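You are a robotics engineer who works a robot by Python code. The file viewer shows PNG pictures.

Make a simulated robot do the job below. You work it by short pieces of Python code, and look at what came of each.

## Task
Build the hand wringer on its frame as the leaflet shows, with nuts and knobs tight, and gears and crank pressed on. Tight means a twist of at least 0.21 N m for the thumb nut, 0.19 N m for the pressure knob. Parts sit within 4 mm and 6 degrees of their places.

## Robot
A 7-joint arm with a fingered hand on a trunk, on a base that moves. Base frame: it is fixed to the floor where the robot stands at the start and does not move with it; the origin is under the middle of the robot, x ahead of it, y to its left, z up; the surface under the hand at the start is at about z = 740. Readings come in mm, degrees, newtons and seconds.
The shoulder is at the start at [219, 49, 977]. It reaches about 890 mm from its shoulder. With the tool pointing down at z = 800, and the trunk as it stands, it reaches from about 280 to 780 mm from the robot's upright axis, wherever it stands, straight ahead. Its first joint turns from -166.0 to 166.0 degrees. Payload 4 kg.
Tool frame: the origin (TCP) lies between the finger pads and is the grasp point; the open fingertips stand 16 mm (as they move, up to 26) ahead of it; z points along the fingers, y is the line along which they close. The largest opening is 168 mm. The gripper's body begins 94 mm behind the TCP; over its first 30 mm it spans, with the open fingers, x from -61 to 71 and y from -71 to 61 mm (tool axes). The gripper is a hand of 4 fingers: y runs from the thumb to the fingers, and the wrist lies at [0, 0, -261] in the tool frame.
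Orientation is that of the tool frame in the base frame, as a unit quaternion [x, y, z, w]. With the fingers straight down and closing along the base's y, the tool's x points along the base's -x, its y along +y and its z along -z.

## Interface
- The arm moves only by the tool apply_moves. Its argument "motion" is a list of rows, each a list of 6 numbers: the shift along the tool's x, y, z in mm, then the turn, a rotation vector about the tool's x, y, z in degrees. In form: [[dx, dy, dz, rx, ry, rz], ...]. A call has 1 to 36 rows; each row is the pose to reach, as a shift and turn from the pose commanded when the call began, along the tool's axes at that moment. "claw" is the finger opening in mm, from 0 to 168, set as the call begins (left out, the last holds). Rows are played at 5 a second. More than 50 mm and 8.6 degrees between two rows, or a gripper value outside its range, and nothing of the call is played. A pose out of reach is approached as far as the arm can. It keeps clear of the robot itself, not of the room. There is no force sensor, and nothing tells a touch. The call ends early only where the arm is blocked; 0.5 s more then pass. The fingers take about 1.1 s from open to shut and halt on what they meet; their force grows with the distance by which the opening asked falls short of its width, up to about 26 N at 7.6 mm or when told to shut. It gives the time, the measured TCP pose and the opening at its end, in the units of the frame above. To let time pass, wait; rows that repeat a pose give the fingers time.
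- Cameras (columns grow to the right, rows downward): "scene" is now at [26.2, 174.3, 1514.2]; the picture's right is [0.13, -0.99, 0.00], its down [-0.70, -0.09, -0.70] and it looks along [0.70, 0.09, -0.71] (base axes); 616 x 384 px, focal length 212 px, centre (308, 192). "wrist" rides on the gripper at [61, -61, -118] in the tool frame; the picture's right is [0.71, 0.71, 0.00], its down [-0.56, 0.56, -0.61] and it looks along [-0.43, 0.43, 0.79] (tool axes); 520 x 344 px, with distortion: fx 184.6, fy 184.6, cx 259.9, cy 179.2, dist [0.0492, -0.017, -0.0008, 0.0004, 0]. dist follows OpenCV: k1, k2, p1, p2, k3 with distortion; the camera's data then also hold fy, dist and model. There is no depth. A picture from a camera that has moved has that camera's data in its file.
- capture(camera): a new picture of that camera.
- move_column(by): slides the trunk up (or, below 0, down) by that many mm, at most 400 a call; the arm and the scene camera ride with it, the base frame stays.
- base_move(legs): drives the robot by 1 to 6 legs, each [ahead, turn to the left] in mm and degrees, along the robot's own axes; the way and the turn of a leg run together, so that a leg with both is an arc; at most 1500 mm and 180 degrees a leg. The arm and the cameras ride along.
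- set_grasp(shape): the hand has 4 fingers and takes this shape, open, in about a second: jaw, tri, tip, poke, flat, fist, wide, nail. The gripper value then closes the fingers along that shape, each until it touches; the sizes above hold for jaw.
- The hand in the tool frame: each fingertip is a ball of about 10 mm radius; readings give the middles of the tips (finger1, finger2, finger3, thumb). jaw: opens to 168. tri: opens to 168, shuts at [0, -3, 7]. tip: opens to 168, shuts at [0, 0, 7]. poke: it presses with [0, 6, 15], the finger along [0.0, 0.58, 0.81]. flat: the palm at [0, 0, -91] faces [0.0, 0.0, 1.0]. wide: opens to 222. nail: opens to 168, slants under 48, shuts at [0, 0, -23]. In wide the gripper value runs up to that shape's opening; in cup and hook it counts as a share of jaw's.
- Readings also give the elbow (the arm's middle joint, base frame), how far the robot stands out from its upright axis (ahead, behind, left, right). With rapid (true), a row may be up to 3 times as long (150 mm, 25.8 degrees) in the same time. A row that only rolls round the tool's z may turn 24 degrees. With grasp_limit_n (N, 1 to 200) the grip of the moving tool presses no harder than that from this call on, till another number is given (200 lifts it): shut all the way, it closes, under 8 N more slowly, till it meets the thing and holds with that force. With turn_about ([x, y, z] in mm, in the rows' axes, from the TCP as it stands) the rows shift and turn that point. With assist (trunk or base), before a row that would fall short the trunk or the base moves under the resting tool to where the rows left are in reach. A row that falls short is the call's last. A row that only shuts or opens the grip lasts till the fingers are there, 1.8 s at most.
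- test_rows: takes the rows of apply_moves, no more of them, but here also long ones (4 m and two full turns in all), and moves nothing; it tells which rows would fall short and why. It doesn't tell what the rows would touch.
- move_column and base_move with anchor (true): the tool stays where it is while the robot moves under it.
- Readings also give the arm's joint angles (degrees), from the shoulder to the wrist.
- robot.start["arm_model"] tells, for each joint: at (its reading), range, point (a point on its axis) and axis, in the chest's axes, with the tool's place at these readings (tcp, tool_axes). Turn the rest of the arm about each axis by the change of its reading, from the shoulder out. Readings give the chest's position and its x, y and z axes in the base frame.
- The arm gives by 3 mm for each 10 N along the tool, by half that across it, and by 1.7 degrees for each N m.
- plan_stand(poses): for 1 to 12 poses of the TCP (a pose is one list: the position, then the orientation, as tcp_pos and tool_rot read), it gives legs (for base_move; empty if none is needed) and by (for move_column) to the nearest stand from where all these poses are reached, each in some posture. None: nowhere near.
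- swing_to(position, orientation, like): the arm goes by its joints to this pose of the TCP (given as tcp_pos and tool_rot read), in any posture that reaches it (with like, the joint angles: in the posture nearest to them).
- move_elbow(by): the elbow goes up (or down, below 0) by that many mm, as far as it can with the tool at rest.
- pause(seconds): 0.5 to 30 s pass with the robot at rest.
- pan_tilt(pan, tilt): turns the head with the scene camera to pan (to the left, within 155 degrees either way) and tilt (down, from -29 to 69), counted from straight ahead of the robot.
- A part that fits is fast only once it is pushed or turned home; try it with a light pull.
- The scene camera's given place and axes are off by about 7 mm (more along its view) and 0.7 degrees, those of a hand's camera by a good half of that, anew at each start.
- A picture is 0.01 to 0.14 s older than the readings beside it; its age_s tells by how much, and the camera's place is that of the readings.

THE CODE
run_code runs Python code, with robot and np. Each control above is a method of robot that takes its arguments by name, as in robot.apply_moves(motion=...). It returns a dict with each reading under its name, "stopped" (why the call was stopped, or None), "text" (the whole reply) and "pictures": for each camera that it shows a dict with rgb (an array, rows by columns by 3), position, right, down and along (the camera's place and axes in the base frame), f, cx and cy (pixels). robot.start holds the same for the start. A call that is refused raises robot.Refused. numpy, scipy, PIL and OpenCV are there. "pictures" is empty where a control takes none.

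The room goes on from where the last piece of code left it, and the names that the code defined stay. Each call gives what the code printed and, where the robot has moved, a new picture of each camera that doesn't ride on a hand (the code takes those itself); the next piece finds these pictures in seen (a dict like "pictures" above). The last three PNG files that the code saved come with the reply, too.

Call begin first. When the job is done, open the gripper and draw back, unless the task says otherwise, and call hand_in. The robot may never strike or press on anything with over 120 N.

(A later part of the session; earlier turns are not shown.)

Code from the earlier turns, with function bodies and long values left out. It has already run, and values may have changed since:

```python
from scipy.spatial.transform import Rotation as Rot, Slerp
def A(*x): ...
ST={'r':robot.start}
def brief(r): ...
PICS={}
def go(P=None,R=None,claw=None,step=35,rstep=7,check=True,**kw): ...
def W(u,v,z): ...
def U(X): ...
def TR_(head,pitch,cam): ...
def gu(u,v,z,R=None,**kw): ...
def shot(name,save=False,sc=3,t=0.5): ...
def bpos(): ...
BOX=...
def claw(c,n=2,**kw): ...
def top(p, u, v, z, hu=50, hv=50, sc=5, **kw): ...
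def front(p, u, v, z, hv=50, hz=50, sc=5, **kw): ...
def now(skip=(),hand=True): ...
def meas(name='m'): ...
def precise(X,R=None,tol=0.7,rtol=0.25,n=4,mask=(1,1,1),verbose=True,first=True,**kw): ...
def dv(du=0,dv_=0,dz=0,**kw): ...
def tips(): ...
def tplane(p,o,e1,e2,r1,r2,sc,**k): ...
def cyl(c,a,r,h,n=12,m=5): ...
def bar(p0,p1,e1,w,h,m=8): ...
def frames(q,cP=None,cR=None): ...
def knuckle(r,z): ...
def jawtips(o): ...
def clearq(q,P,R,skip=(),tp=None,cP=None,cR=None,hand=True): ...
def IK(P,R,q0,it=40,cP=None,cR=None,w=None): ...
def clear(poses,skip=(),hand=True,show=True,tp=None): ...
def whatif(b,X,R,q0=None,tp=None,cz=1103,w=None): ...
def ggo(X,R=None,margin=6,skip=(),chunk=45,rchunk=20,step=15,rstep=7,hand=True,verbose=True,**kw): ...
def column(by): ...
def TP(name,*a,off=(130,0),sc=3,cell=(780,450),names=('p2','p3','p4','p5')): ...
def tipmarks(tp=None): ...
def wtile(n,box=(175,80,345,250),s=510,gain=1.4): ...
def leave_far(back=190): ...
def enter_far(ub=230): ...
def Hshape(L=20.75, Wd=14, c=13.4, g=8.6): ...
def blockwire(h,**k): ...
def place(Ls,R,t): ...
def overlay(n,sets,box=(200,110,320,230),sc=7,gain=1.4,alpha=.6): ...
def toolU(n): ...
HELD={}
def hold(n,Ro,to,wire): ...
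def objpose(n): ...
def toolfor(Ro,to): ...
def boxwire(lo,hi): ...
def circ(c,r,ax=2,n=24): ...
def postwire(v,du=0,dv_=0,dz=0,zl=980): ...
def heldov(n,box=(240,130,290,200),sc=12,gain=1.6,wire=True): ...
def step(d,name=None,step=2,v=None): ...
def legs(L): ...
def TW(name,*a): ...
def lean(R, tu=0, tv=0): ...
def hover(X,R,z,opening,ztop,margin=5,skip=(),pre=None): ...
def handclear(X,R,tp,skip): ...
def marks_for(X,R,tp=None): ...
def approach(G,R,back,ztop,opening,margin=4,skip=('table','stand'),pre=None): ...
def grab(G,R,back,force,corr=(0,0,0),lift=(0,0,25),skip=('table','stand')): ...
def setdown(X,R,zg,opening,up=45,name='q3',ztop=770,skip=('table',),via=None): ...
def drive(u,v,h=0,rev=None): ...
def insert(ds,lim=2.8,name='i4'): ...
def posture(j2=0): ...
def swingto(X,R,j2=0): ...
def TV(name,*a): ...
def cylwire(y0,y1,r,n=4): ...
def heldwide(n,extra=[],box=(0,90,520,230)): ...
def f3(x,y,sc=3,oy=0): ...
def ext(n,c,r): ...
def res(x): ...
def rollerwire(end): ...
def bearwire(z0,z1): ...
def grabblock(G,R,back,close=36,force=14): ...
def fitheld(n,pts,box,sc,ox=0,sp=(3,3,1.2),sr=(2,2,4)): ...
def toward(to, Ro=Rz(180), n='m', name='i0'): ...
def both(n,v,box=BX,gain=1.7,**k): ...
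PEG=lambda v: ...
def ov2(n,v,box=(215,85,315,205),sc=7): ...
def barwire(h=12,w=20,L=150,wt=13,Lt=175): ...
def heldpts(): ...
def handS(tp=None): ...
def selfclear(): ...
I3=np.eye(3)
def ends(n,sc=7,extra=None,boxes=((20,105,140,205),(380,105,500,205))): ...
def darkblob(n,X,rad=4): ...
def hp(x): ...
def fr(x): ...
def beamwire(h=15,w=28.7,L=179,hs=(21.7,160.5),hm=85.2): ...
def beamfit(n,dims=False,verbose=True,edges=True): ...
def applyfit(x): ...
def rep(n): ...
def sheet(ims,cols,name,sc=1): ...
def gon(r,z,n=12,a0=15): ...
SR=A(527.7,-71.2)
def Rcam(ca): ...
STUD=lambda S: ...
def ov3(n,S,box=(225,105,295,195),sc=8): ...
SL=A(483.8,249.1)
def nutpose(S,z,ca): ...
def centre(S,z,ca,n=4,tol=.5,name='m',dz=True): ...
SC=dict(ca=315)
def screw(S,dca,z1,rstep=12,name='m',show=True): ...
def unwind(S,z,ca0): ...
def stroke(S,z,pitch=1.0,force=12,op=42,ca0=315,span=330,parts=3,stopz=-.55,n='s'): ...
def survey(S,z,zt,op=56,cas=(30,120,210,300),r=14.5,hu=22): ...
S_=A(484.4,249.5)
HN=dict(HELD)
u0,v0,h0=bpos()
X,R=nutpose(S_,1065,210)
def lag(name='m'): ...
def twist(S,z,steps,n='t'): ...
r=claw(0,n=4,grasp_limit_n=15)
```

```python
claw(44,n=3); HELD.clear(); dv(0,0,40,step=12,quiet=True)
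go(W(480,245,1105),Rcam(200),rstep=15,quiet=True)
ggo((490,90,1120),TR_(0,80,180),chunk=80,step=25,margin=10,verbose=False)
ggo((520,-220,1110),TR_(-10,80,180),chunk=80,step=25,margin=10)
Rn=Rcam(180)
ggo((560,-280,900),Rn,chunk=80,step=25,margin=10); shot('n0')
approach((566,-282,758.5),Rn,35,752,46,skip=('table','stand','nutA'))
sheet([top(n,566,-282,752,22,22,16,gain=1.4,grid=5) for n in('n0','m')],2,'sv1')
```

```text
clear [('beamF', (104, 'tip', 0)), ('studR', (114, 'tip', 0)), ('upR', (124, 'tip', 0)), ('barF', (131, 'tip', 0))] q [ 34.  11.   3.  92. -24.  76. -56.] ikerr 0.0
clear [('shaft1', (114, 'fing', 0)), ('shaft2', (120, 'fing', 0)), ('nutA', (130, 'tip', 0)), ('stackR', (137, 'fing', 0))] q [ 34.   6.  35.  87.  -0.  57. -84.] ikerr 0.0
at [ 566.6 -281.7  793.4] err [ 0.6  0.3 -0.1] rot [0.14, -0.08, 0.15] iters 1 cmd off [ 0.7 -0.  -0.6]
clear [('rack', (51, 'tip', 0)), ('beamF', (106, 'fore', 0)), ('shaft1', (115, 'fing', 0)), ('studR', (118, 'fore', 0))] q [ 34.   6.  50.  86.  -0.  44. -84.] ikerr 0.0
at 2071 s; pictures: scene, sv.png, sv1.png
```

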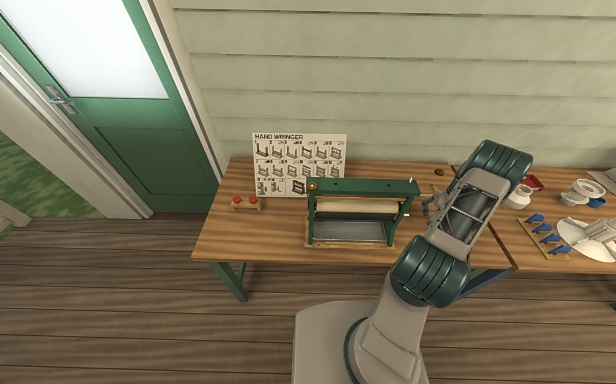

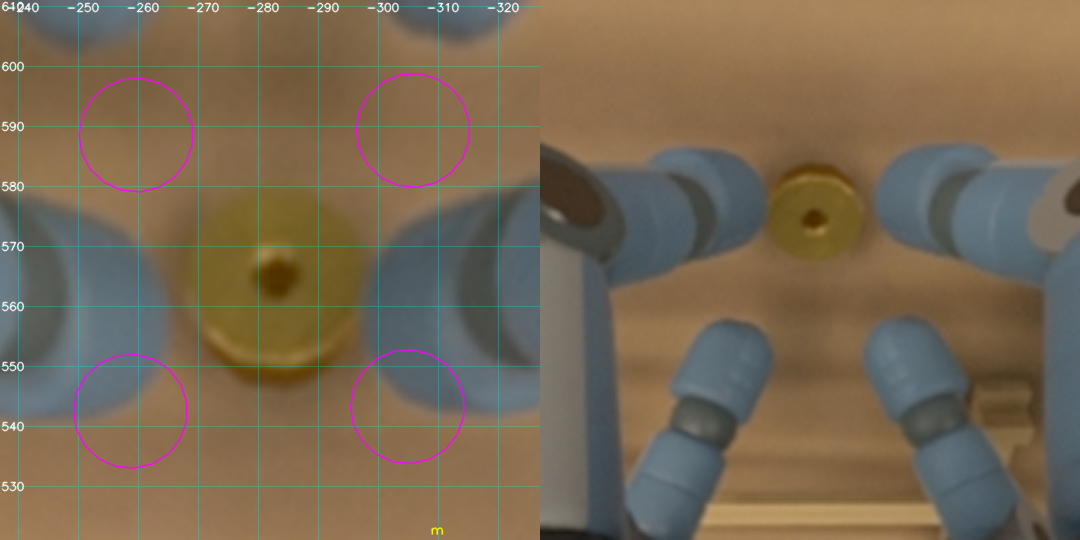

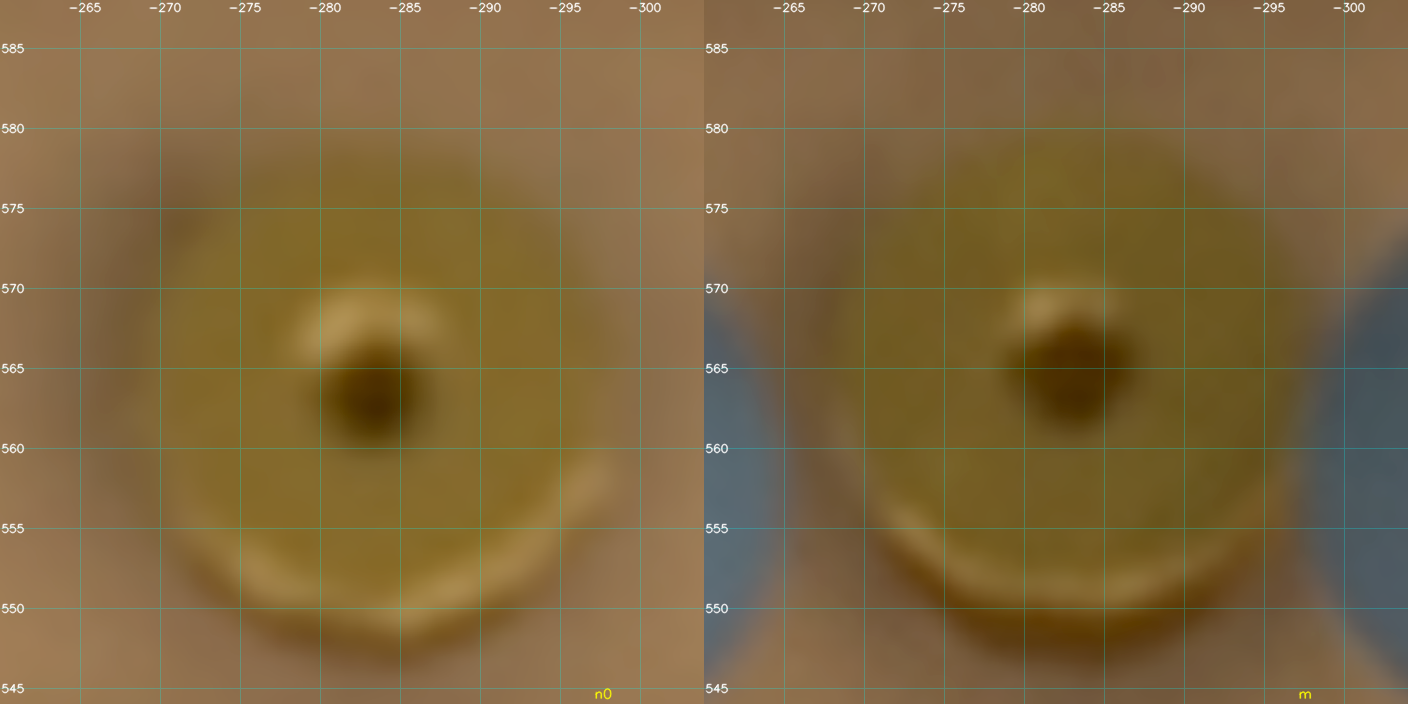

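```python
PICS['n1']=PICS['m']
go(W(565,-282,795),Rcam(100),rstep=15,quiet=True); shot('n2')
sheet([top(n,564,-283,756,22,22,13,gain=1.4,grid=5) for n in('n0','n1','n2')],3,'sv1')
```

```text
at 2073 s; pictures: scene, sv1.png
```

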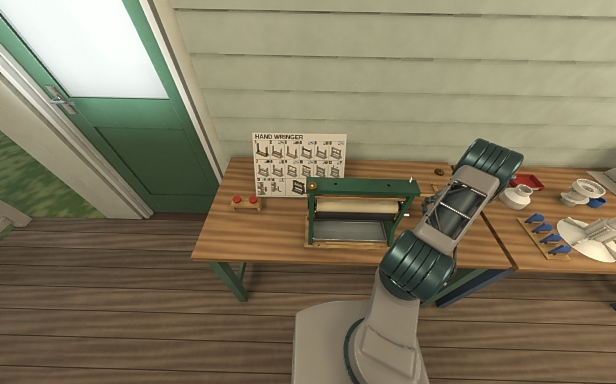

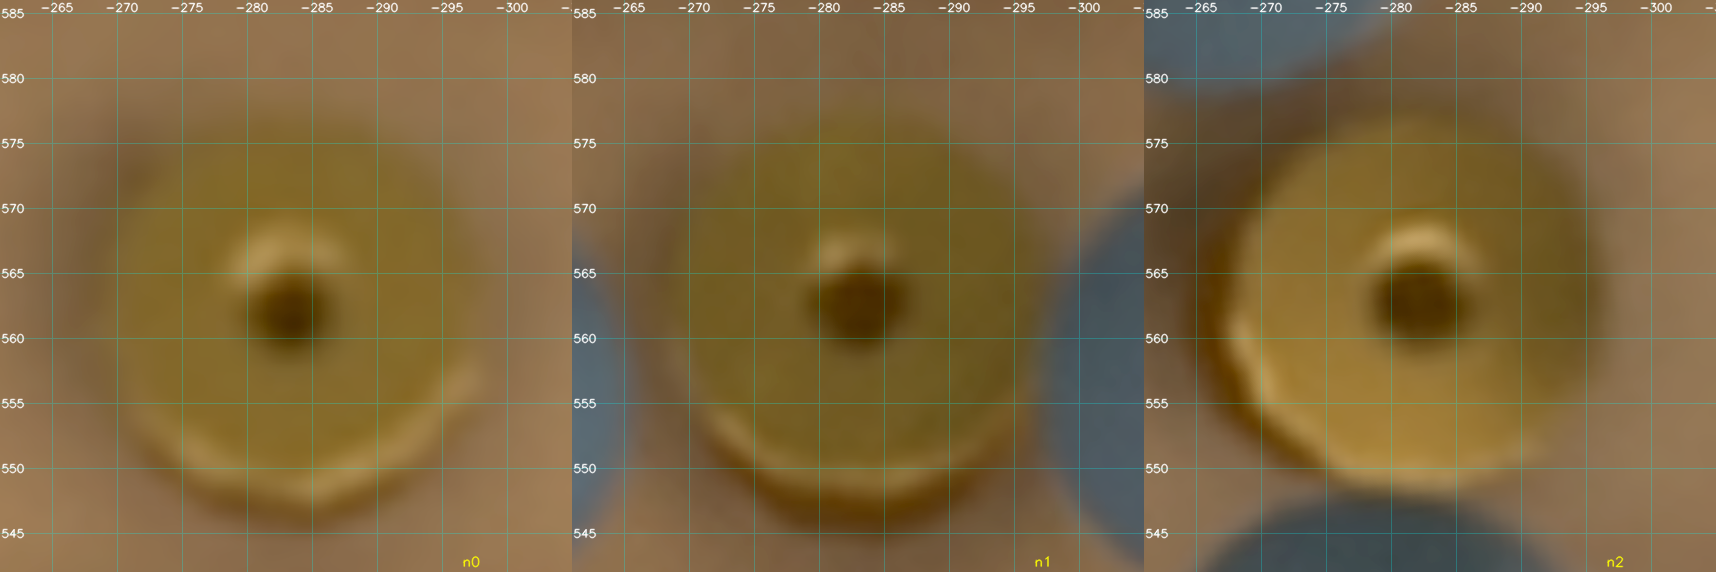

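```python
Rn=Rcam(98); G=(563.3,-282.7,758.3)
gu(G[0],G[1],790,Rn,quiet=True); dv(0,0,-27,step=7,quiet=True); precise(G,Rn,first=False,n=3,tol=0.6); shot('q0',t=0); print(tips())
r=claw(0,n=5,grasp_limit_n=12); print(r['grip_width'],r['fingertips']); meas('q1'); print(tips())
dv(0,0,25,step=5,quiet=True); meas('q2'); print(ST['r']['grip_width'],ST['r']['fingertips'])
NUT=[gon(14.8,0,a0=8),gon(14.8,10,a0=8),circ((0,0,10),4.3)]
hold('q1',I3,(563.3,-282.7,745),NUT); HELD['chk']=True; print(HELD['t'])
sheet([heldov(n,box=(225,125,295,195),sc=8) for n in('q0','q1','q2')],3,'sv')
```

```text
at [ 563.5 -282.8  757.9] err [ 0.2 -0.1 -0.4] rot [-0.11, -0.11, 0.21] iters 2 cmd off [-1.1 -0.4  0.2]
[[ 582.3 -256.3  752. ]
 [ 587.9 -301.5  750.7]
 [ 542.3 -308.8  750.3]
 [ 536.7 -263.1  750.9]]
23.4 [[20.9, 0.4, 5.8], [0.1, 21.0, 7.0], [-19.8, -0.2, 6.5], [0.2, -20.1, 6.5]]
[[ 575.5 -265.8  751.9]
 [ 579.5 -294.8  750.8]
 [ 550.6 -298.   751.2]
 [ 546.7 -270.1  751.1]]
23.7 [[20.9, 0.4, 5.8], [0.1, 21.0, 7.0], [-19.8, -0.2, 6.5], [0.2, -20.1, 6.5]]
[-0.1 -0.3 12.8]
at 2082 s; pictures: scene, sv.png
```

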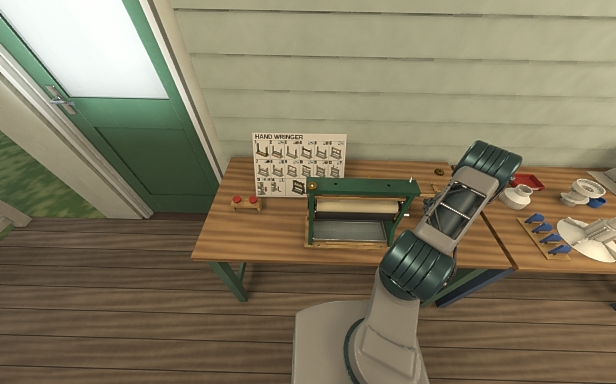

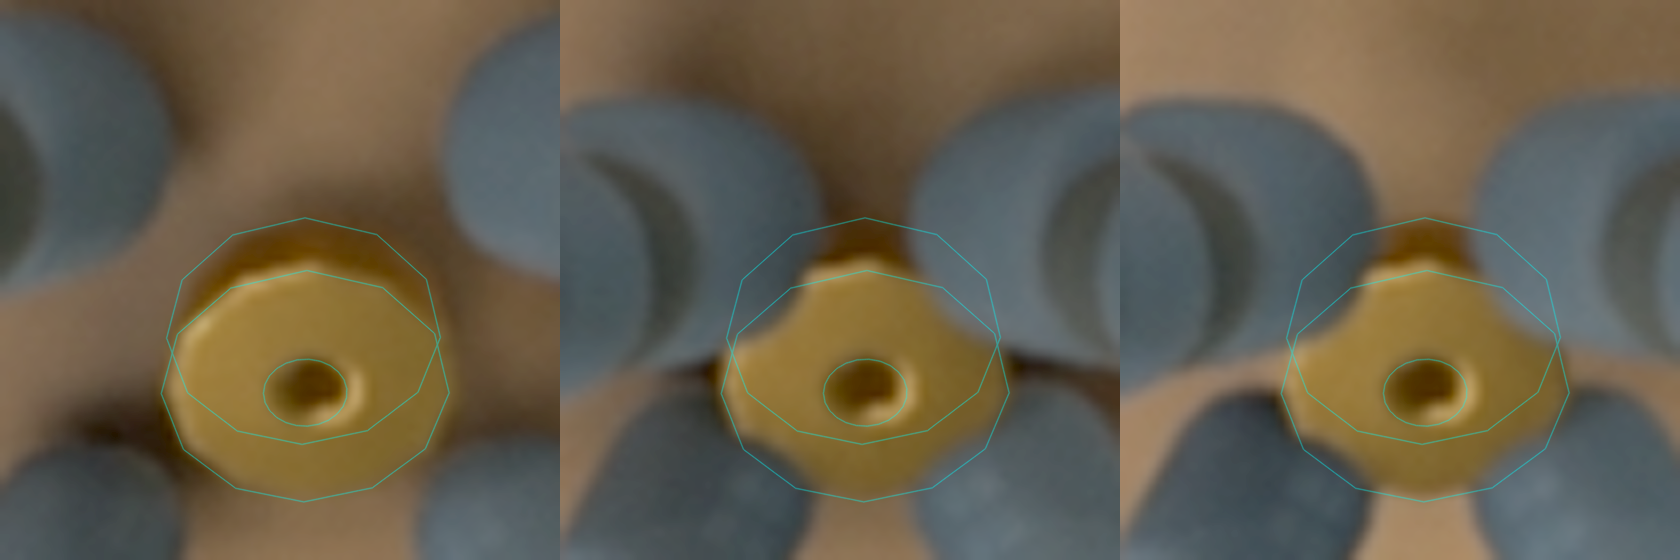

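```python
HELD['t']=A(.3,.1,13.4); HELD['wire']=NUT+[circ((0,0,-4.5),7.5)]; BOX.pop('nutA')
ggo((560,-270,950),Rcam(98),chunk=80,step=25,verbose=False)
ggo((535,-190,1095),Rcam(98),chunk=80,step=25)
ggo((SR[0],SR[1],1100),Rcam(90),chunk=60,step=20,margin=5); meas('n0')
for ca,n in((180,'n1'),(270,'n2')):
    go(W(SR[0],SR[1],1100),Rcam(ca),rstep=15,quiet=True); meas(n)
print(ST['r']['fingertips'])
sheet([ov3(n,SR) for n in('n0','n1','n2')],3,'sv'); brief(ST['r'])
```

```text
clear [('beamF', (82, 'tip', 0)), ('studR', (90, 'tip', 0)), ('upR', (102, 'tip', 0)), ('barF', (112, 'tip', 0))] q [20. 18. 11. 83.  0. 85. -1.] ikerr 0.3
clear [('studR', (17, 'held', 0)), ('beamF', (35, 'held', 0)), ('upR', (53, 'held', 0)), ('barF', (75, 'held', 0))] q [ 7. 20. -2. 98.  1. 84. 18.] ikerr 0.0
[[20.9, 0.4, 5.8], [0.1, 21.0, 7.0], [-21.2, -0.4, 5.8], [0.2, -20.1, 6.5]]
obj [ 529.   -70.6 1086.2]
obj [ 527.9  -70.4 1086.6]
obj [ 528.7  -71.  1087.6]
t 2095.8 tcp [ 530.2   59.2 1100.5] err [1.  0.6 0.5] rot err 0.5 grip 23.4 J [32.2, -17.6, -1.9, 97.9, 0.0, 83.7, -148.5]
at 2096 s; pictures: scene, sv.png
```

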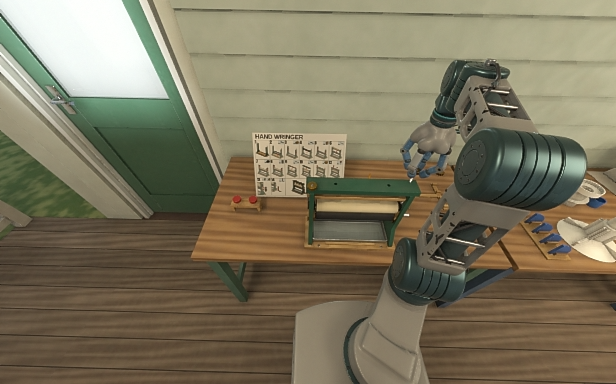

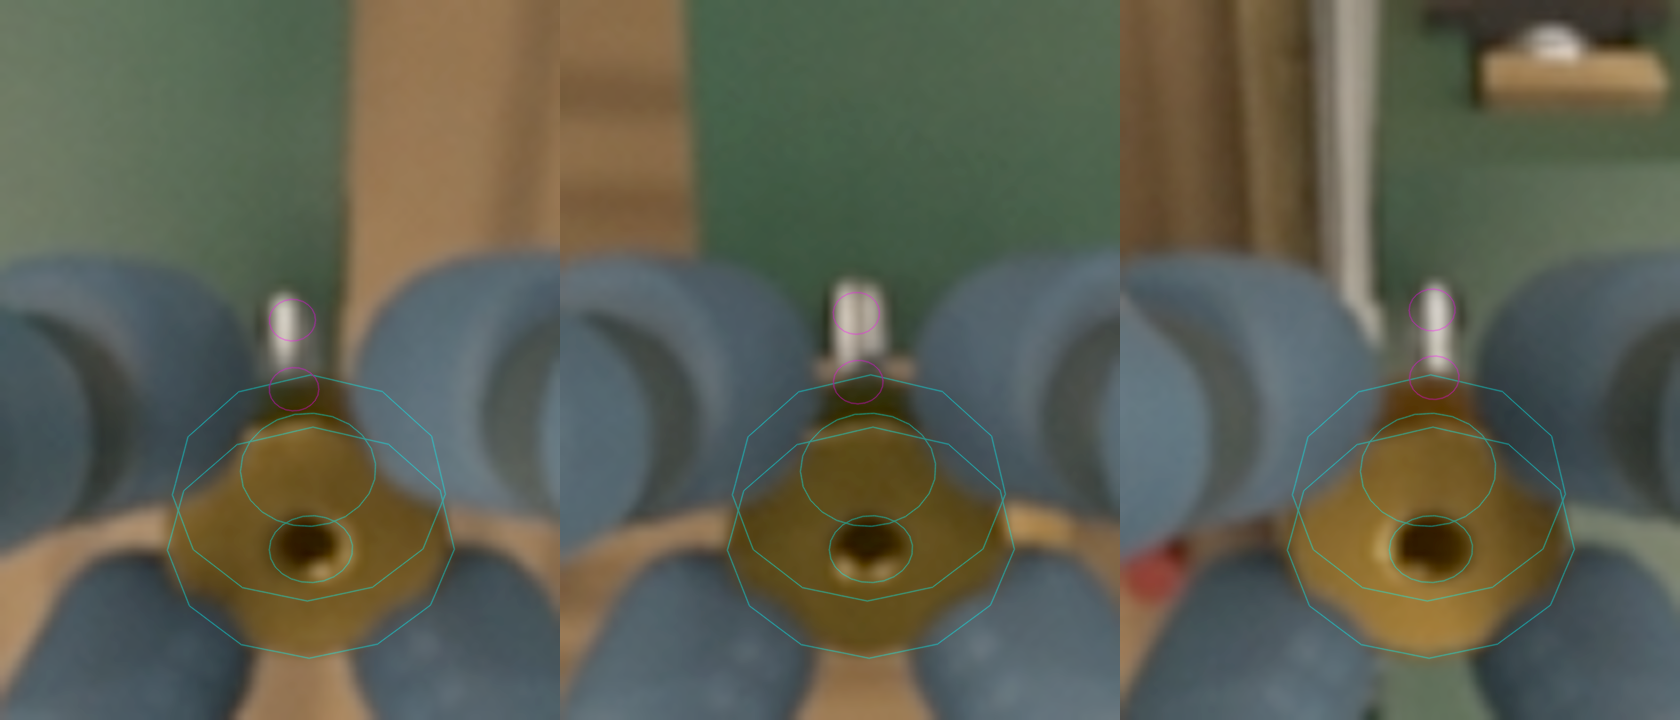

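```python
SR=A(527.4,-70.9); SC['ca']=270
X,R=nutpose(SR,1073,270); go(W(*X),R,step=5,quiet=True); centre(SR,1073,270)
ok=insert([-2,-2,-2,-2,-3,-3,-2,-2,-1.5,-1.5,-1.5],lim=2.2,name='i0'); print(ST['r']['fingertips'])
sheet([ov3(n,SR) for n in('m','i0')],2,'sv'); brief(ST['r'])
```

```text
obj [ 527.1  -71.4 1072.5] tilt [-0.1, -0.1, 0.01] iters 3
meas [ 527.6  -71.6 1084.6] meas-cmd [-0.3 -1.1  0.8] obj [ 527.3  -71.8 1071.2] grip 23.8
meas [ 527.4  -71.1 1082.6] meas-cmd [-0.6 -0.6  0.8] obj [ 527.1  -71.2 1069.2] grip 23.8
meas [ 528.6  -70.9 1080. ] meas-cmd [ 0.7 -0.4  0.2] obj [ 528.4  -71.1 1066.6] grip 23.2
meas [ 528.1  -71.1 1078. ] meas-cmd [ 0.2 -0.6  0.2] obj [ 527.9  -71.3 1064.6] grip 23.2
meas [ 528.7  -71.1 1075.1] meas-cmd [ 0.8 -0.5  0.3] obj [ 528.4  -71.2 1061.7] grip 23.1
meas [ 528.9  -70.2 1071.9] meas-cmd [1.  0.3 0.1] obj [ 528.7  -70.3 1058.5] grip 23.2
meas [ 528.5  -71.2 1070.1] meas-cmd [ 0.6 -0.7  0.3] obj [ 528.2  -71.3 1056.7] grip 23.3
meas [ 528.2  -70.6 1069.4] meas-cmd [ 0.2 -0.1  1.6] obj [ 527.9  -70.8 1056. ] grip 23.5
meas [ 528.2  -70.7 1069.1] meas-cmd [ 0.2 -0.2  2.8] obj [ 527.9  -70.9 1055.7] grip 23.5
resistance
[[20.9, 0.4, 5.8], [0.1, 21.0, 7.0], [-20.4, -0.2, 6.2], [0.1, -19.8, 6.0]]
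obj [ 527.1  -71.4 1072.5]
obj [ 527.9  -70.9 1055.7]
t 2114.2 tcp [ 529.8   58.7 1069.7] err [ 0.5 -0.6  3.4] rot err 0.6 grip 23.5 J [32.7, -18.4, -1.5, 103.8, 0.2, 77.5, -148.7]
at 2114 s; pictures: scene, sv.png
```

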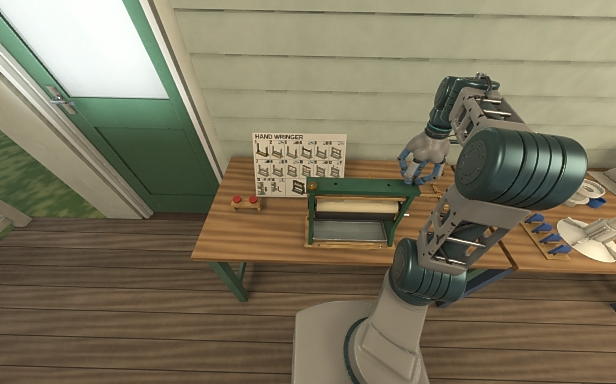

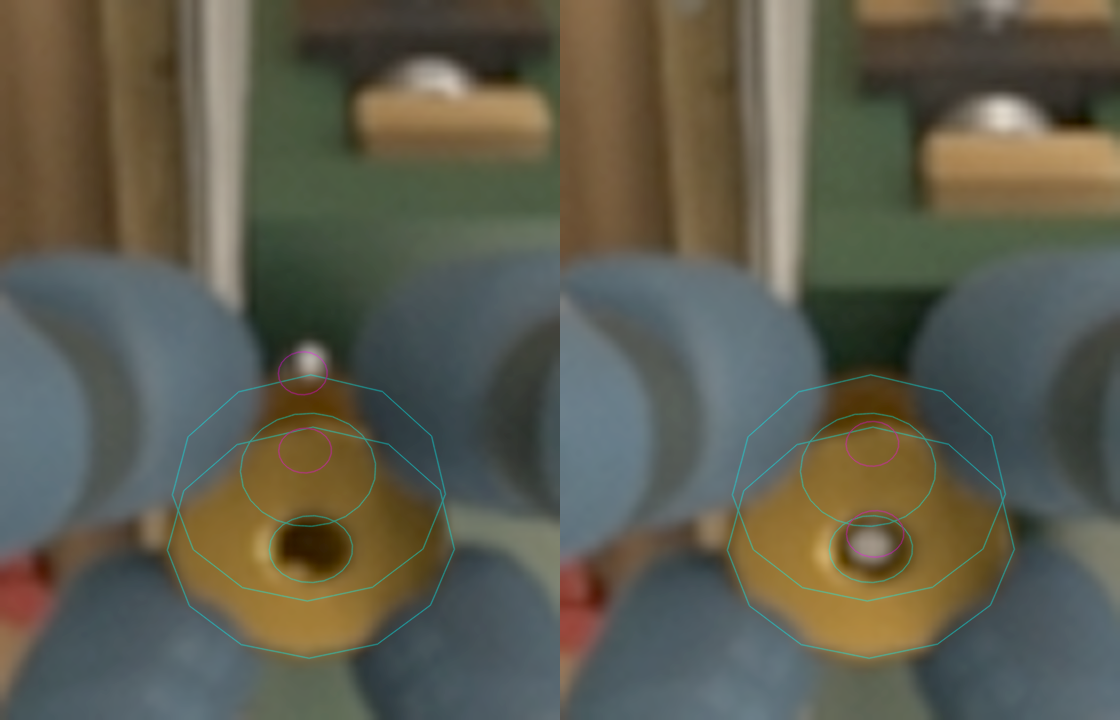

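```python
S2=A(527.8,-70.9)
for k in range(3): screw(S2,-110,1053.4-.3*k,name='s%d'%k,rstep=14)
now(skip=('studR','beamF'))
z=1054
for i in range(2):
    if not stroke(S2,z,ca0=270,parts=5): break
    z-=.9
sheet([ov3(n,SR) for n in('s4','s0','s2')],3,'sv')
```

```text
ca 160 obj [ 528.1  -70.8 1055.4] dz 2.0 rot [-0.19, -0.32, -0.2] grip 23.1 tang [0.4, -0.1, 0.2, 0.1] J [17, 5, -3, 105, 0, 77, -47]
ca 50 obj [ 527.5  -70.3 1055.3] dz 2.2 rot [0.1, -0.11, -0.01] grip 23.1 tang [0.4, -0.1, 0.2, 0.1] J [2, 28, 0, 102, 0, 78, 56]
ca -60 obj [ 527.4  -70.7 1055. ] dz 2.2 rot [0.19, -0.12, -0.23] grip 22.9 tang [0.4, -0.1, 0.2, -0.1] J [-10, 46, 5, 97, -1, 78, 161]
clear [('upR', (22, 'held', 0)), ('barF', (44, 'held', 0)), ('sprR', (59, 'held', 0)), ('stackR', (90, 'held', 0))] q [-10.  46.   5.  97.  -1.  79. 161.] ikerr 0.0
closed 23.3 [[22.1, 0.2, 7.2], [0.0, 22.3, 7.1], [-20.0, 0.9, 6.4], [-0.1, -20.3, 7.8]] free err [-0.1  0.3  0.5]
ca 204.0 obj [ 526.8  -71.6 1054.6] dz 0.8 rot [0.23, 0.09, -0.1] grip 23.8 tang [-0.3, -0.4, -0.9, -0.2] J [23, -3, -2, 105, 1, 77, -88]
ca 138.0 obj [ 526.9  -70.1 1053.1] dz -0.5 rot [0.06, -0.01, 0.13] grip 23.3 tang [-0.3, -0.3, -0.9, 0.6] J [13, 11, -2, 105, 0, 77, -27]
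ca 72.0 obj [ 527.4  -70.3 1053. ] dz -0.4 rot [0.24, 0.0, 0.03] grip 23.3 tang [-0.3, -0.3, -0.9, 0.6] J [4, 25, 0, 103, -1, 78, 35]
ca 6.0 obj [ 526.9  -71.1 1053.2] dz -0.1 rot [-0.13, -0.12, -0.06] grip 23.3 tang [0.1, -0.3, -0.9, 0.6] J [-4, 37, 2, 100, 0, 78, 97]
ca -60.0 obj [ 528.   -70.  1053.3] dz 0.2 rot [0.14, -0.02, -0.23] grip 23.5 tang [0.1, -0.3, -0.9, 0.6] J [-11, 46, 5, 97, 0, 78, 160]
closed 24.4 [[21.8, -0.2, 6.9], [1.1, 23.7, 6.0], [-21.0, 0.0, 7.0], [0.2, -20.6, 6.0]] free err [0.5 0.6 0.5]
ca 204.0 obj [ 527.1  -70.8 1053.4] dz 0.5 rot [-0.13, 0.14, 0.15] grip 24.0 tang [-0.2, -1.1, -0.0, 0.5] J [24, -4, -2, 105, -1, 77, -87]
ca 138.0 obj [ 526.5  -70.5 1051.7] dz -1.0 rot [0.4, -0.06, 0.01] grip 23.9 tang [-0.2, -1.1, -0.0, 0.5] J [14, 10, -2, 105, 1, 77, -27]
ca 72.0 obj [ 526.9  -69.5 1052.9] dz 0.3 rot [0.03, -0.15, 0.12] grip 23.6 tang [-0.2, -1.1, -0.0, 0.5] J [5, 24, 0, 103, 0, 77, 35]
ca 6.0 obj [ 527.6  -70.  1052.7] dz 0.3 rot [-0.14, -0.21, -0.05] grip 23.7 tang [-0.2, -1.1, -0.1, 0.5] J [-4, 36, 2, 100, 0, 78, 97]
ca -60.0 obj [ 528.4  -71.1 1052.5] dz 0.3 rot [0.0, -0.11, -0.32] grip 23.6 tang [-0.2, -1.1, -0.1, 0.5] J [-10, 46, 5, 97, -1, 78, 161]
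obj [ 528.4  -71.1 1052.5]
obj [ 527.1  -70.8 1053.4]
obj [ 526.9  -69.5 1052.9]
at 2160 s; pictures: scene, sv.png
```

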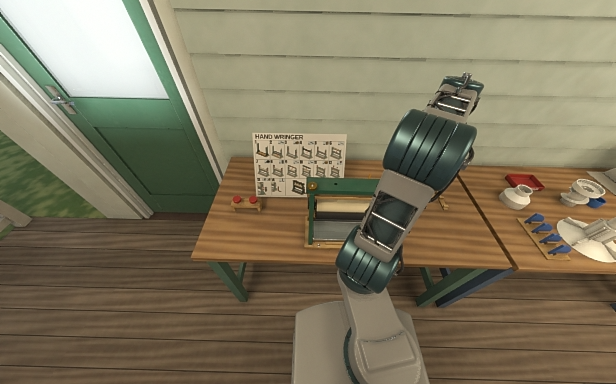

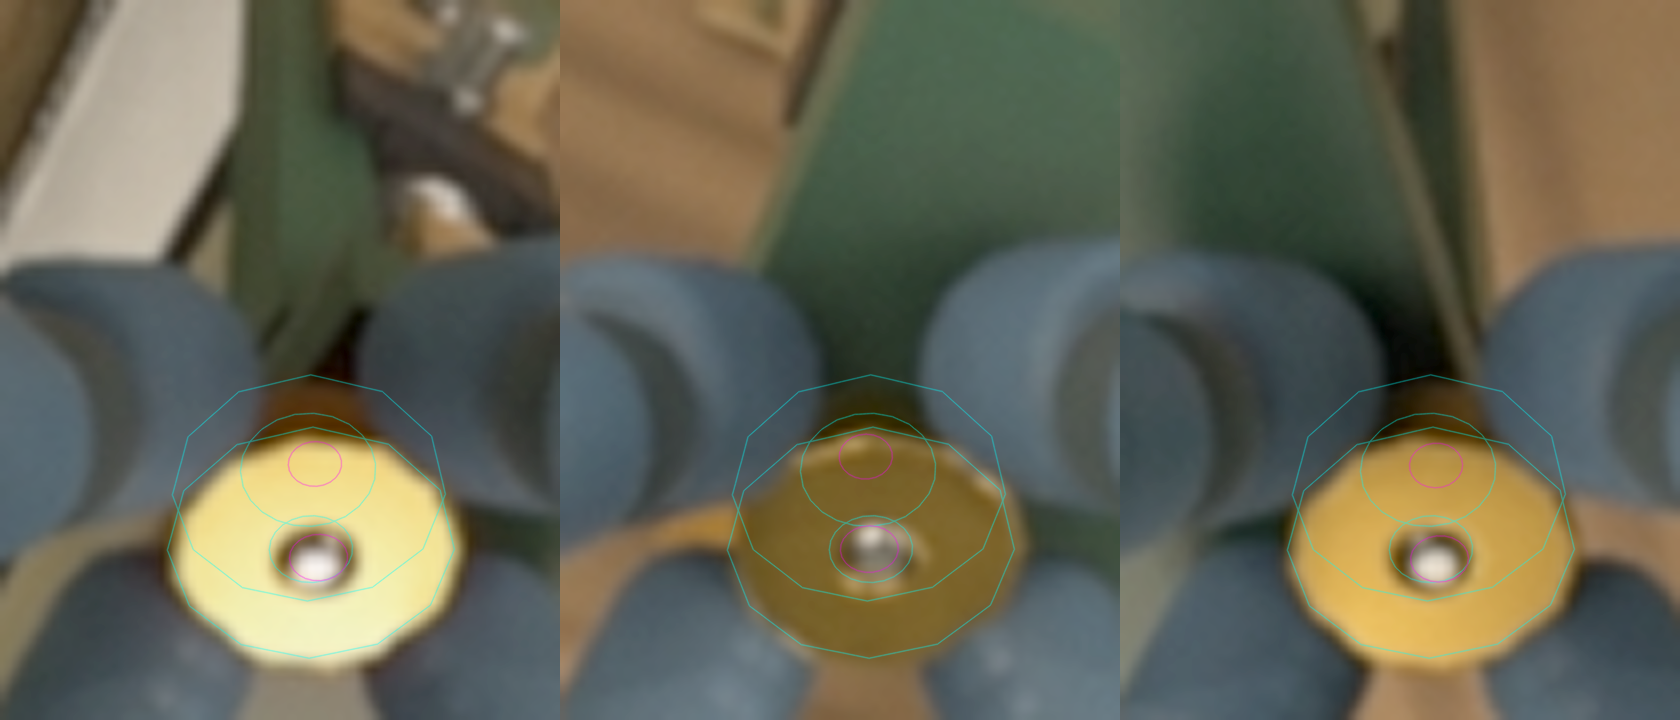

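```python
z=1052.5
for i in range(4):
    if not stroke(S2,z,pitch=.6,ca0=270,parts=5): break
    z-=.5
sheet([ov3(n,SR) for n in('s0','s1','s2')],3,'sv')
```

```text
closed 24.2 [[20.8, 0.1, 7.1], [0.5, 23.0, 5.7], [-22.0, 0.4, 6.4], [-0.5, -19.5, 7.2]] free err [-0.  -0.2  0.7]
ca 204.0 obj [ 526.5  -71.7 1052.8] dz 0.4 rot [-0.02, 0.31, 0.29] grip 24.6 tang [-0.6, -0.5, -0.4, -0.5] J [23, -3, -2, 105, 0, 77, -88]
ca 138.0 obj [ 526.5  -70.6 1051.7] dz -0.5 rot [0.23, 0.3, 0.16] grip 24.5 tang [-0.6, -0.3, -0.4, -0.5] J [13, 12, -2, 105, -1, 77, -26]
ca 72.0 obj [ 527.3  -70.3 1052.2] dz 0.0 rot [0.57, 0.07, 0.01] grip 24.5 tang [-0.6, -0.3, -0.4, -0.5] J [4, 25, 0, 103, -1, 77, 36]
ca 6.0 obj [ 528.2  -70.3 1052.1] dz -0.0 rot [0.01, -0.1, 0.04] grip 24.6 tang [-0.6, -0.3, -0.4, -0.5] J [-4, 37, 2, 100, 0, 78, 97]
ca -60.0 obj [ 528.6  -71.2 1052.1] dz 0.2 rot [0.12, 0.09, -0.17] grip 24.2 tang [-0.1, -0.3, -0.4, -0.5] J [-11, 46, 5, 97, 0, 78, 160]
closed 23.7 [[22.0, 0.0, 6.9], [0.0, 21.3, 6.1], [-20.0, 0.2, 6.7], [-0.4, -19.7, 6.4]] free err [0.5 0.2 0.4]
ca 204.0 obj [ 527.6  -71.5 1051.9] dz 0.0 rot [-0.07, 0.43, -0.21] grip 23.7 tang [-0.3, -0.0, -0.2, -0.4] J [22, -2, -2, 105, 0, 77, -88]
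ca 138.0 obj [ 526.9  -70.5 1051.9] dz 0.1 rot [-0.01, -0.01, 0.03] grip 23.3 tang [0.1, -0.0, -0.2, -0.4] J [13, 12, -2, 105, 0, 77, -27]
ca 72.0 obj [ 528.6  -82.8 1054.7] dz 3.0 rot [-1.12, 0.31, -1.83] grip 26.7 tang [-0.7, 0.6, -0.4, 0.6] J [4, 25, 0, 103, 2, 76, 30]
twist
obj [ 527.6  -71.5 1051.9]
obj [ 526.9  -70.5 1051.9]
obj [ 528.6  -82.8 1054.7]
at 2194 s; pictures: scene, sv.png
```

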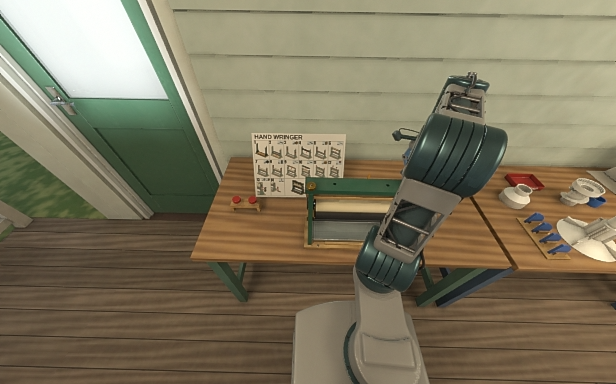

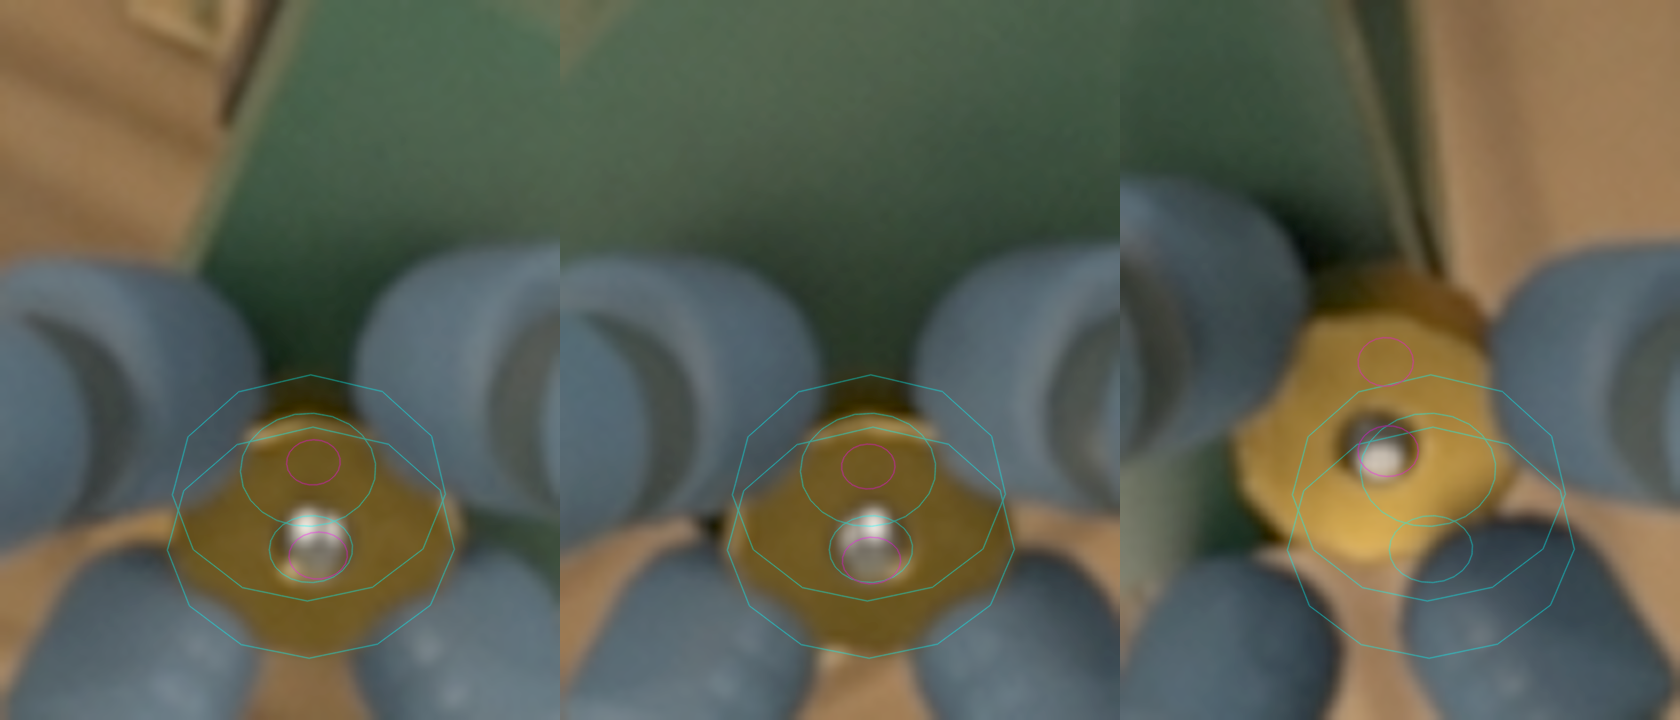

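```python
print(ST['r']['fingertips'])
claw(62,n=5); print(lag('s3')); print(ST['r']['fingertips'])
survey(S2,1052,1061,op=56,cas=(90,180,270))
```

```text
[[22.0, -0.7, 6.2], [-0.6, 10.4, 0.8], [-26.1, 0.4, 8.9], [0.6, -30.7, 8.8]]
(np.float64(0.051654405552948104), np.float64(0.15000000000000002), array([ 0.1, -0.5,  1.2]))
[[39.4, 0.2, 6.8], [0.0, 39.3, 6.8], [-40.7, -0.1, 7.5], [0.3, -40.0, 6.0]]
at 2204 s; pictures: scene, sv.png
```

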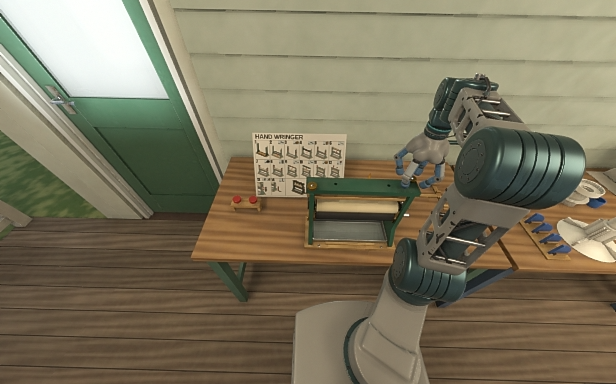

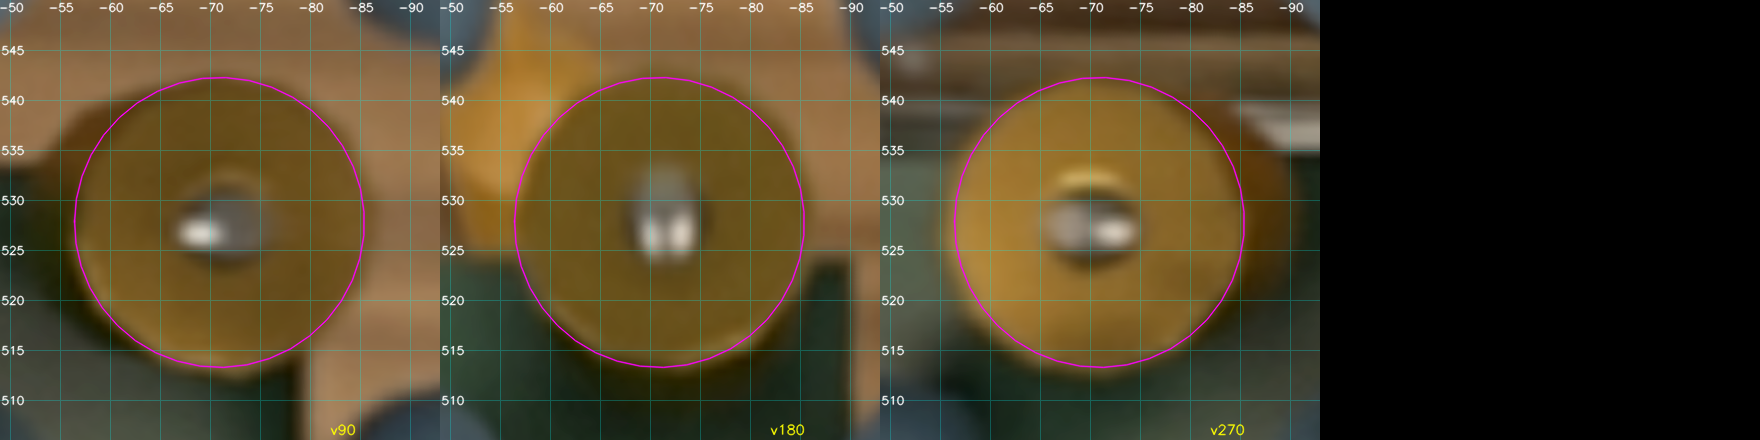

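```python
claw(44,n=3); screw(S2,.01,1051,show=False); print('free',lag('t9'))
r=claw(0,n=4,grasp_limit_n=12); print('closed',lag('t8'),r['fingertips'])
twist(S2,1051,[2,2,2,3,3])
sheet([wtile(n,box=(230,135,290,195),s=420) for n in('t8','t0','t1','t2','t3','t4')],3,'sv')
screw(S2,1,1051,show=False); claw(44,n=3); HELD.clear(); dv(0,0,40,step=12,quiet=True)
BOX['nutR']=((512,-86,1046),(543,-56,1066))
```

```text
free (np.float64(0.035501374827502936), np.float64(0.05), array([ 1.1, -0.3,  1.2]))
closed (np.float64(0.06253435711400336), np.float64(0.12500000000000003), array([ 0.3, -0.6,  0.9])) [[21.4, -0.4, 6.3], [-1.1, 21.9, 6.5], [-20.4, 0.1, 6.2], [-0.1, -18.7, 6.8]]
turned 2 ca 268 lag -0.34 finger 0.13 err [ 0.1 -1.1  0.5] grip 23.0
turned 2 ca 266 lag -0.58 finger 0.13 err [-0.  -1.1 -0.3] grip 23.0
turned 2 ca 264 lag -0.35 finger 0.13 err [-0.4 -0.8  1.2] grip 23.0
turned 3 ca 261 lag -0.32 finger 0.13 err [-0.1 -1.5  0.3] grip 23.0
turned 3 ca 258 lag -0.35 finger 0.13 err [-0.2 -0.8  0.5] grip 22.9
at 2217 s; pictures: scene, sv.png
```

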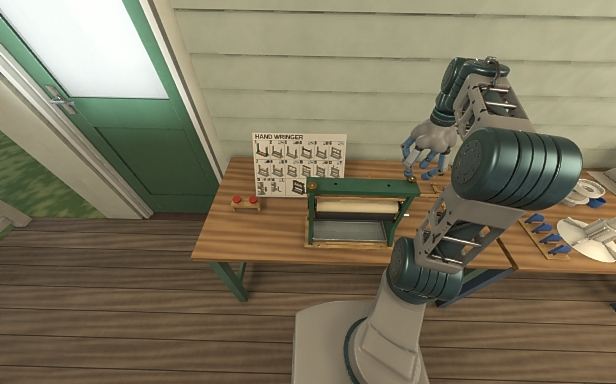

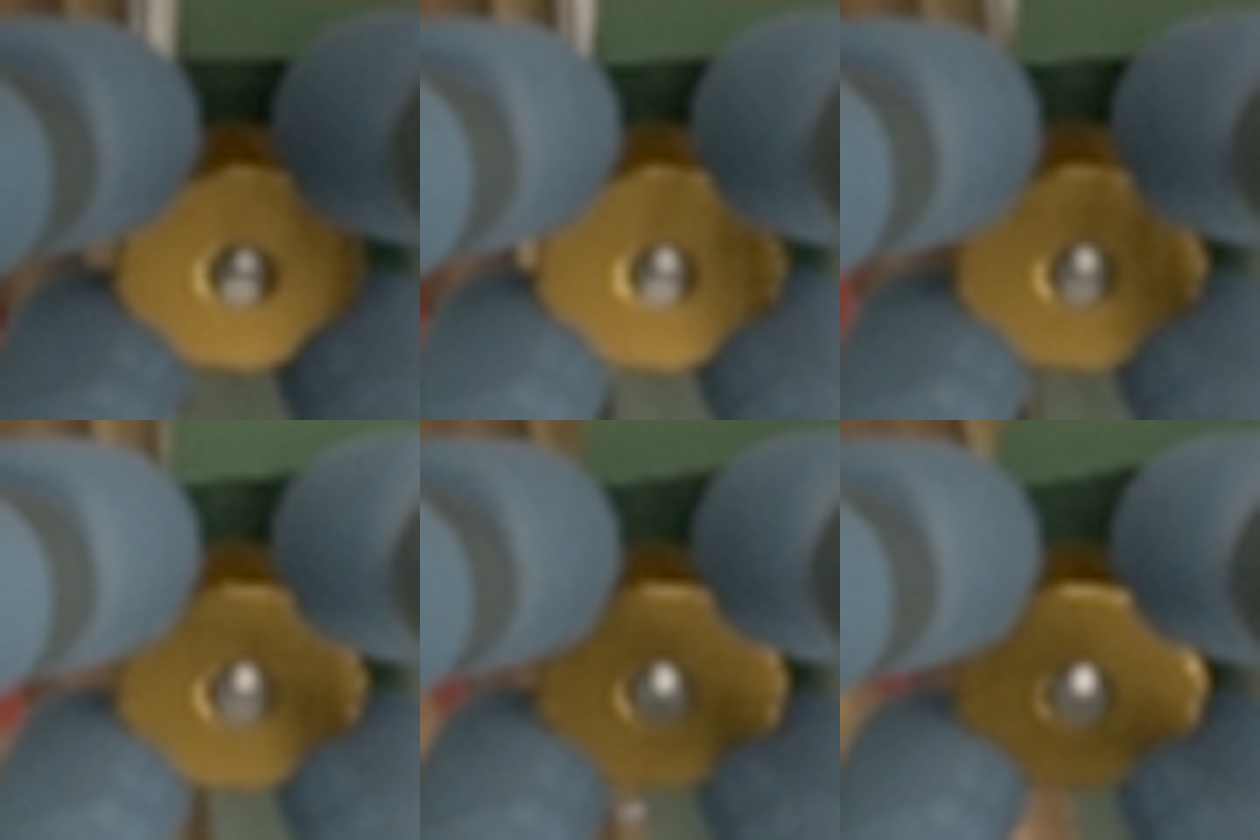

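```python
def twist(S,z,steps,n='t',stop=-1.0):
    for k,d in enumerate(steps):
        screw(S,-d,z,show=False,rstep=6); l,tg,e=lag(n+str(k%8)); print('turned',round(d,1),'ca',round(SC['ca']),'lag %.2f'%l,'finger %.2f'%tg,'err',e,'grip',ST['r']['grip_width'])
        if l<stop or np.hypot(e[0],e[1])>3.2: print('stop'); return k
    return k
HELD.update(HN); HELD['t']=A(.3,.1,13.4); HELD['chk']=False
X,R=nutpose(S2,1056,SC['ca']); go(W(*X),R,step=10,quiet=True); screw(S2,.01,1051,show=False); print('free',lag('t9'))
r=claw(0,n=4,grasp_limit_n=18); print('closed',lag('t8'),r['fingertips'])
k=twist(S2,1051,[2,3,3,3,3,3,3,3],stop=-1.1)
sheet([wtile(n,box=(230,135,290,195),s=420) for n in ['t8']+['t%d'%i for i in range(k+1)]],4,'sv')
claw(46,n=3); HELD.clear(); dv(0,0,40,step=12,quiet=True)
```

```text
free (np.float64(0.13642632411597677), np.float64(-0.02500000000000001), array([-0.6,  0. ,  1.1]))
closed (np.float64(0.1008715731331461), np.float64(-0.05000000000000002), array([-0.5, -0.9,  0.6])) [[19.3, -0.2, 5.8], [-0.4, 20.8, 6.8], [-21.1, 0.8, 7.2], [0.4, -19.8, 5.5]]
turned 2 ca 257 lag -0.40 finger -0.05 err [-0.5 -1.   0.6] grip 24.7
turned 3 ca 254 lag -0.57 finger -0.05 err [-0.6 -1.   0.7] grip 24.7
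turned 3 ca 251 lag -0.43 finger -0.05 err [-1.  -0.3 -0.1] grip 25.4
turned 3 ca 248 lag -0.60 finger 0.10 err [-0.9 -1.2  0.8] grip 25.4
turned 3 ca 245 lag -0.40 finger 0.00 err [-0.6 -0.5  1. ] grip 24.6
turned 3 ca 242 lag -0.68 finger 0.00 err [-1.1 -0.6  0.8] grip 24.6
turned 3 ca 239 lag -0.71 finger 0.00 err [-1.4 -0.4  0.5] grip 24.5
turned 3 ca 236 lag -0.26 finger 0.03 err [-1.2 -0.8  1.2] grip 24.5
at 2234 s; pictures: scene, sv.png
```

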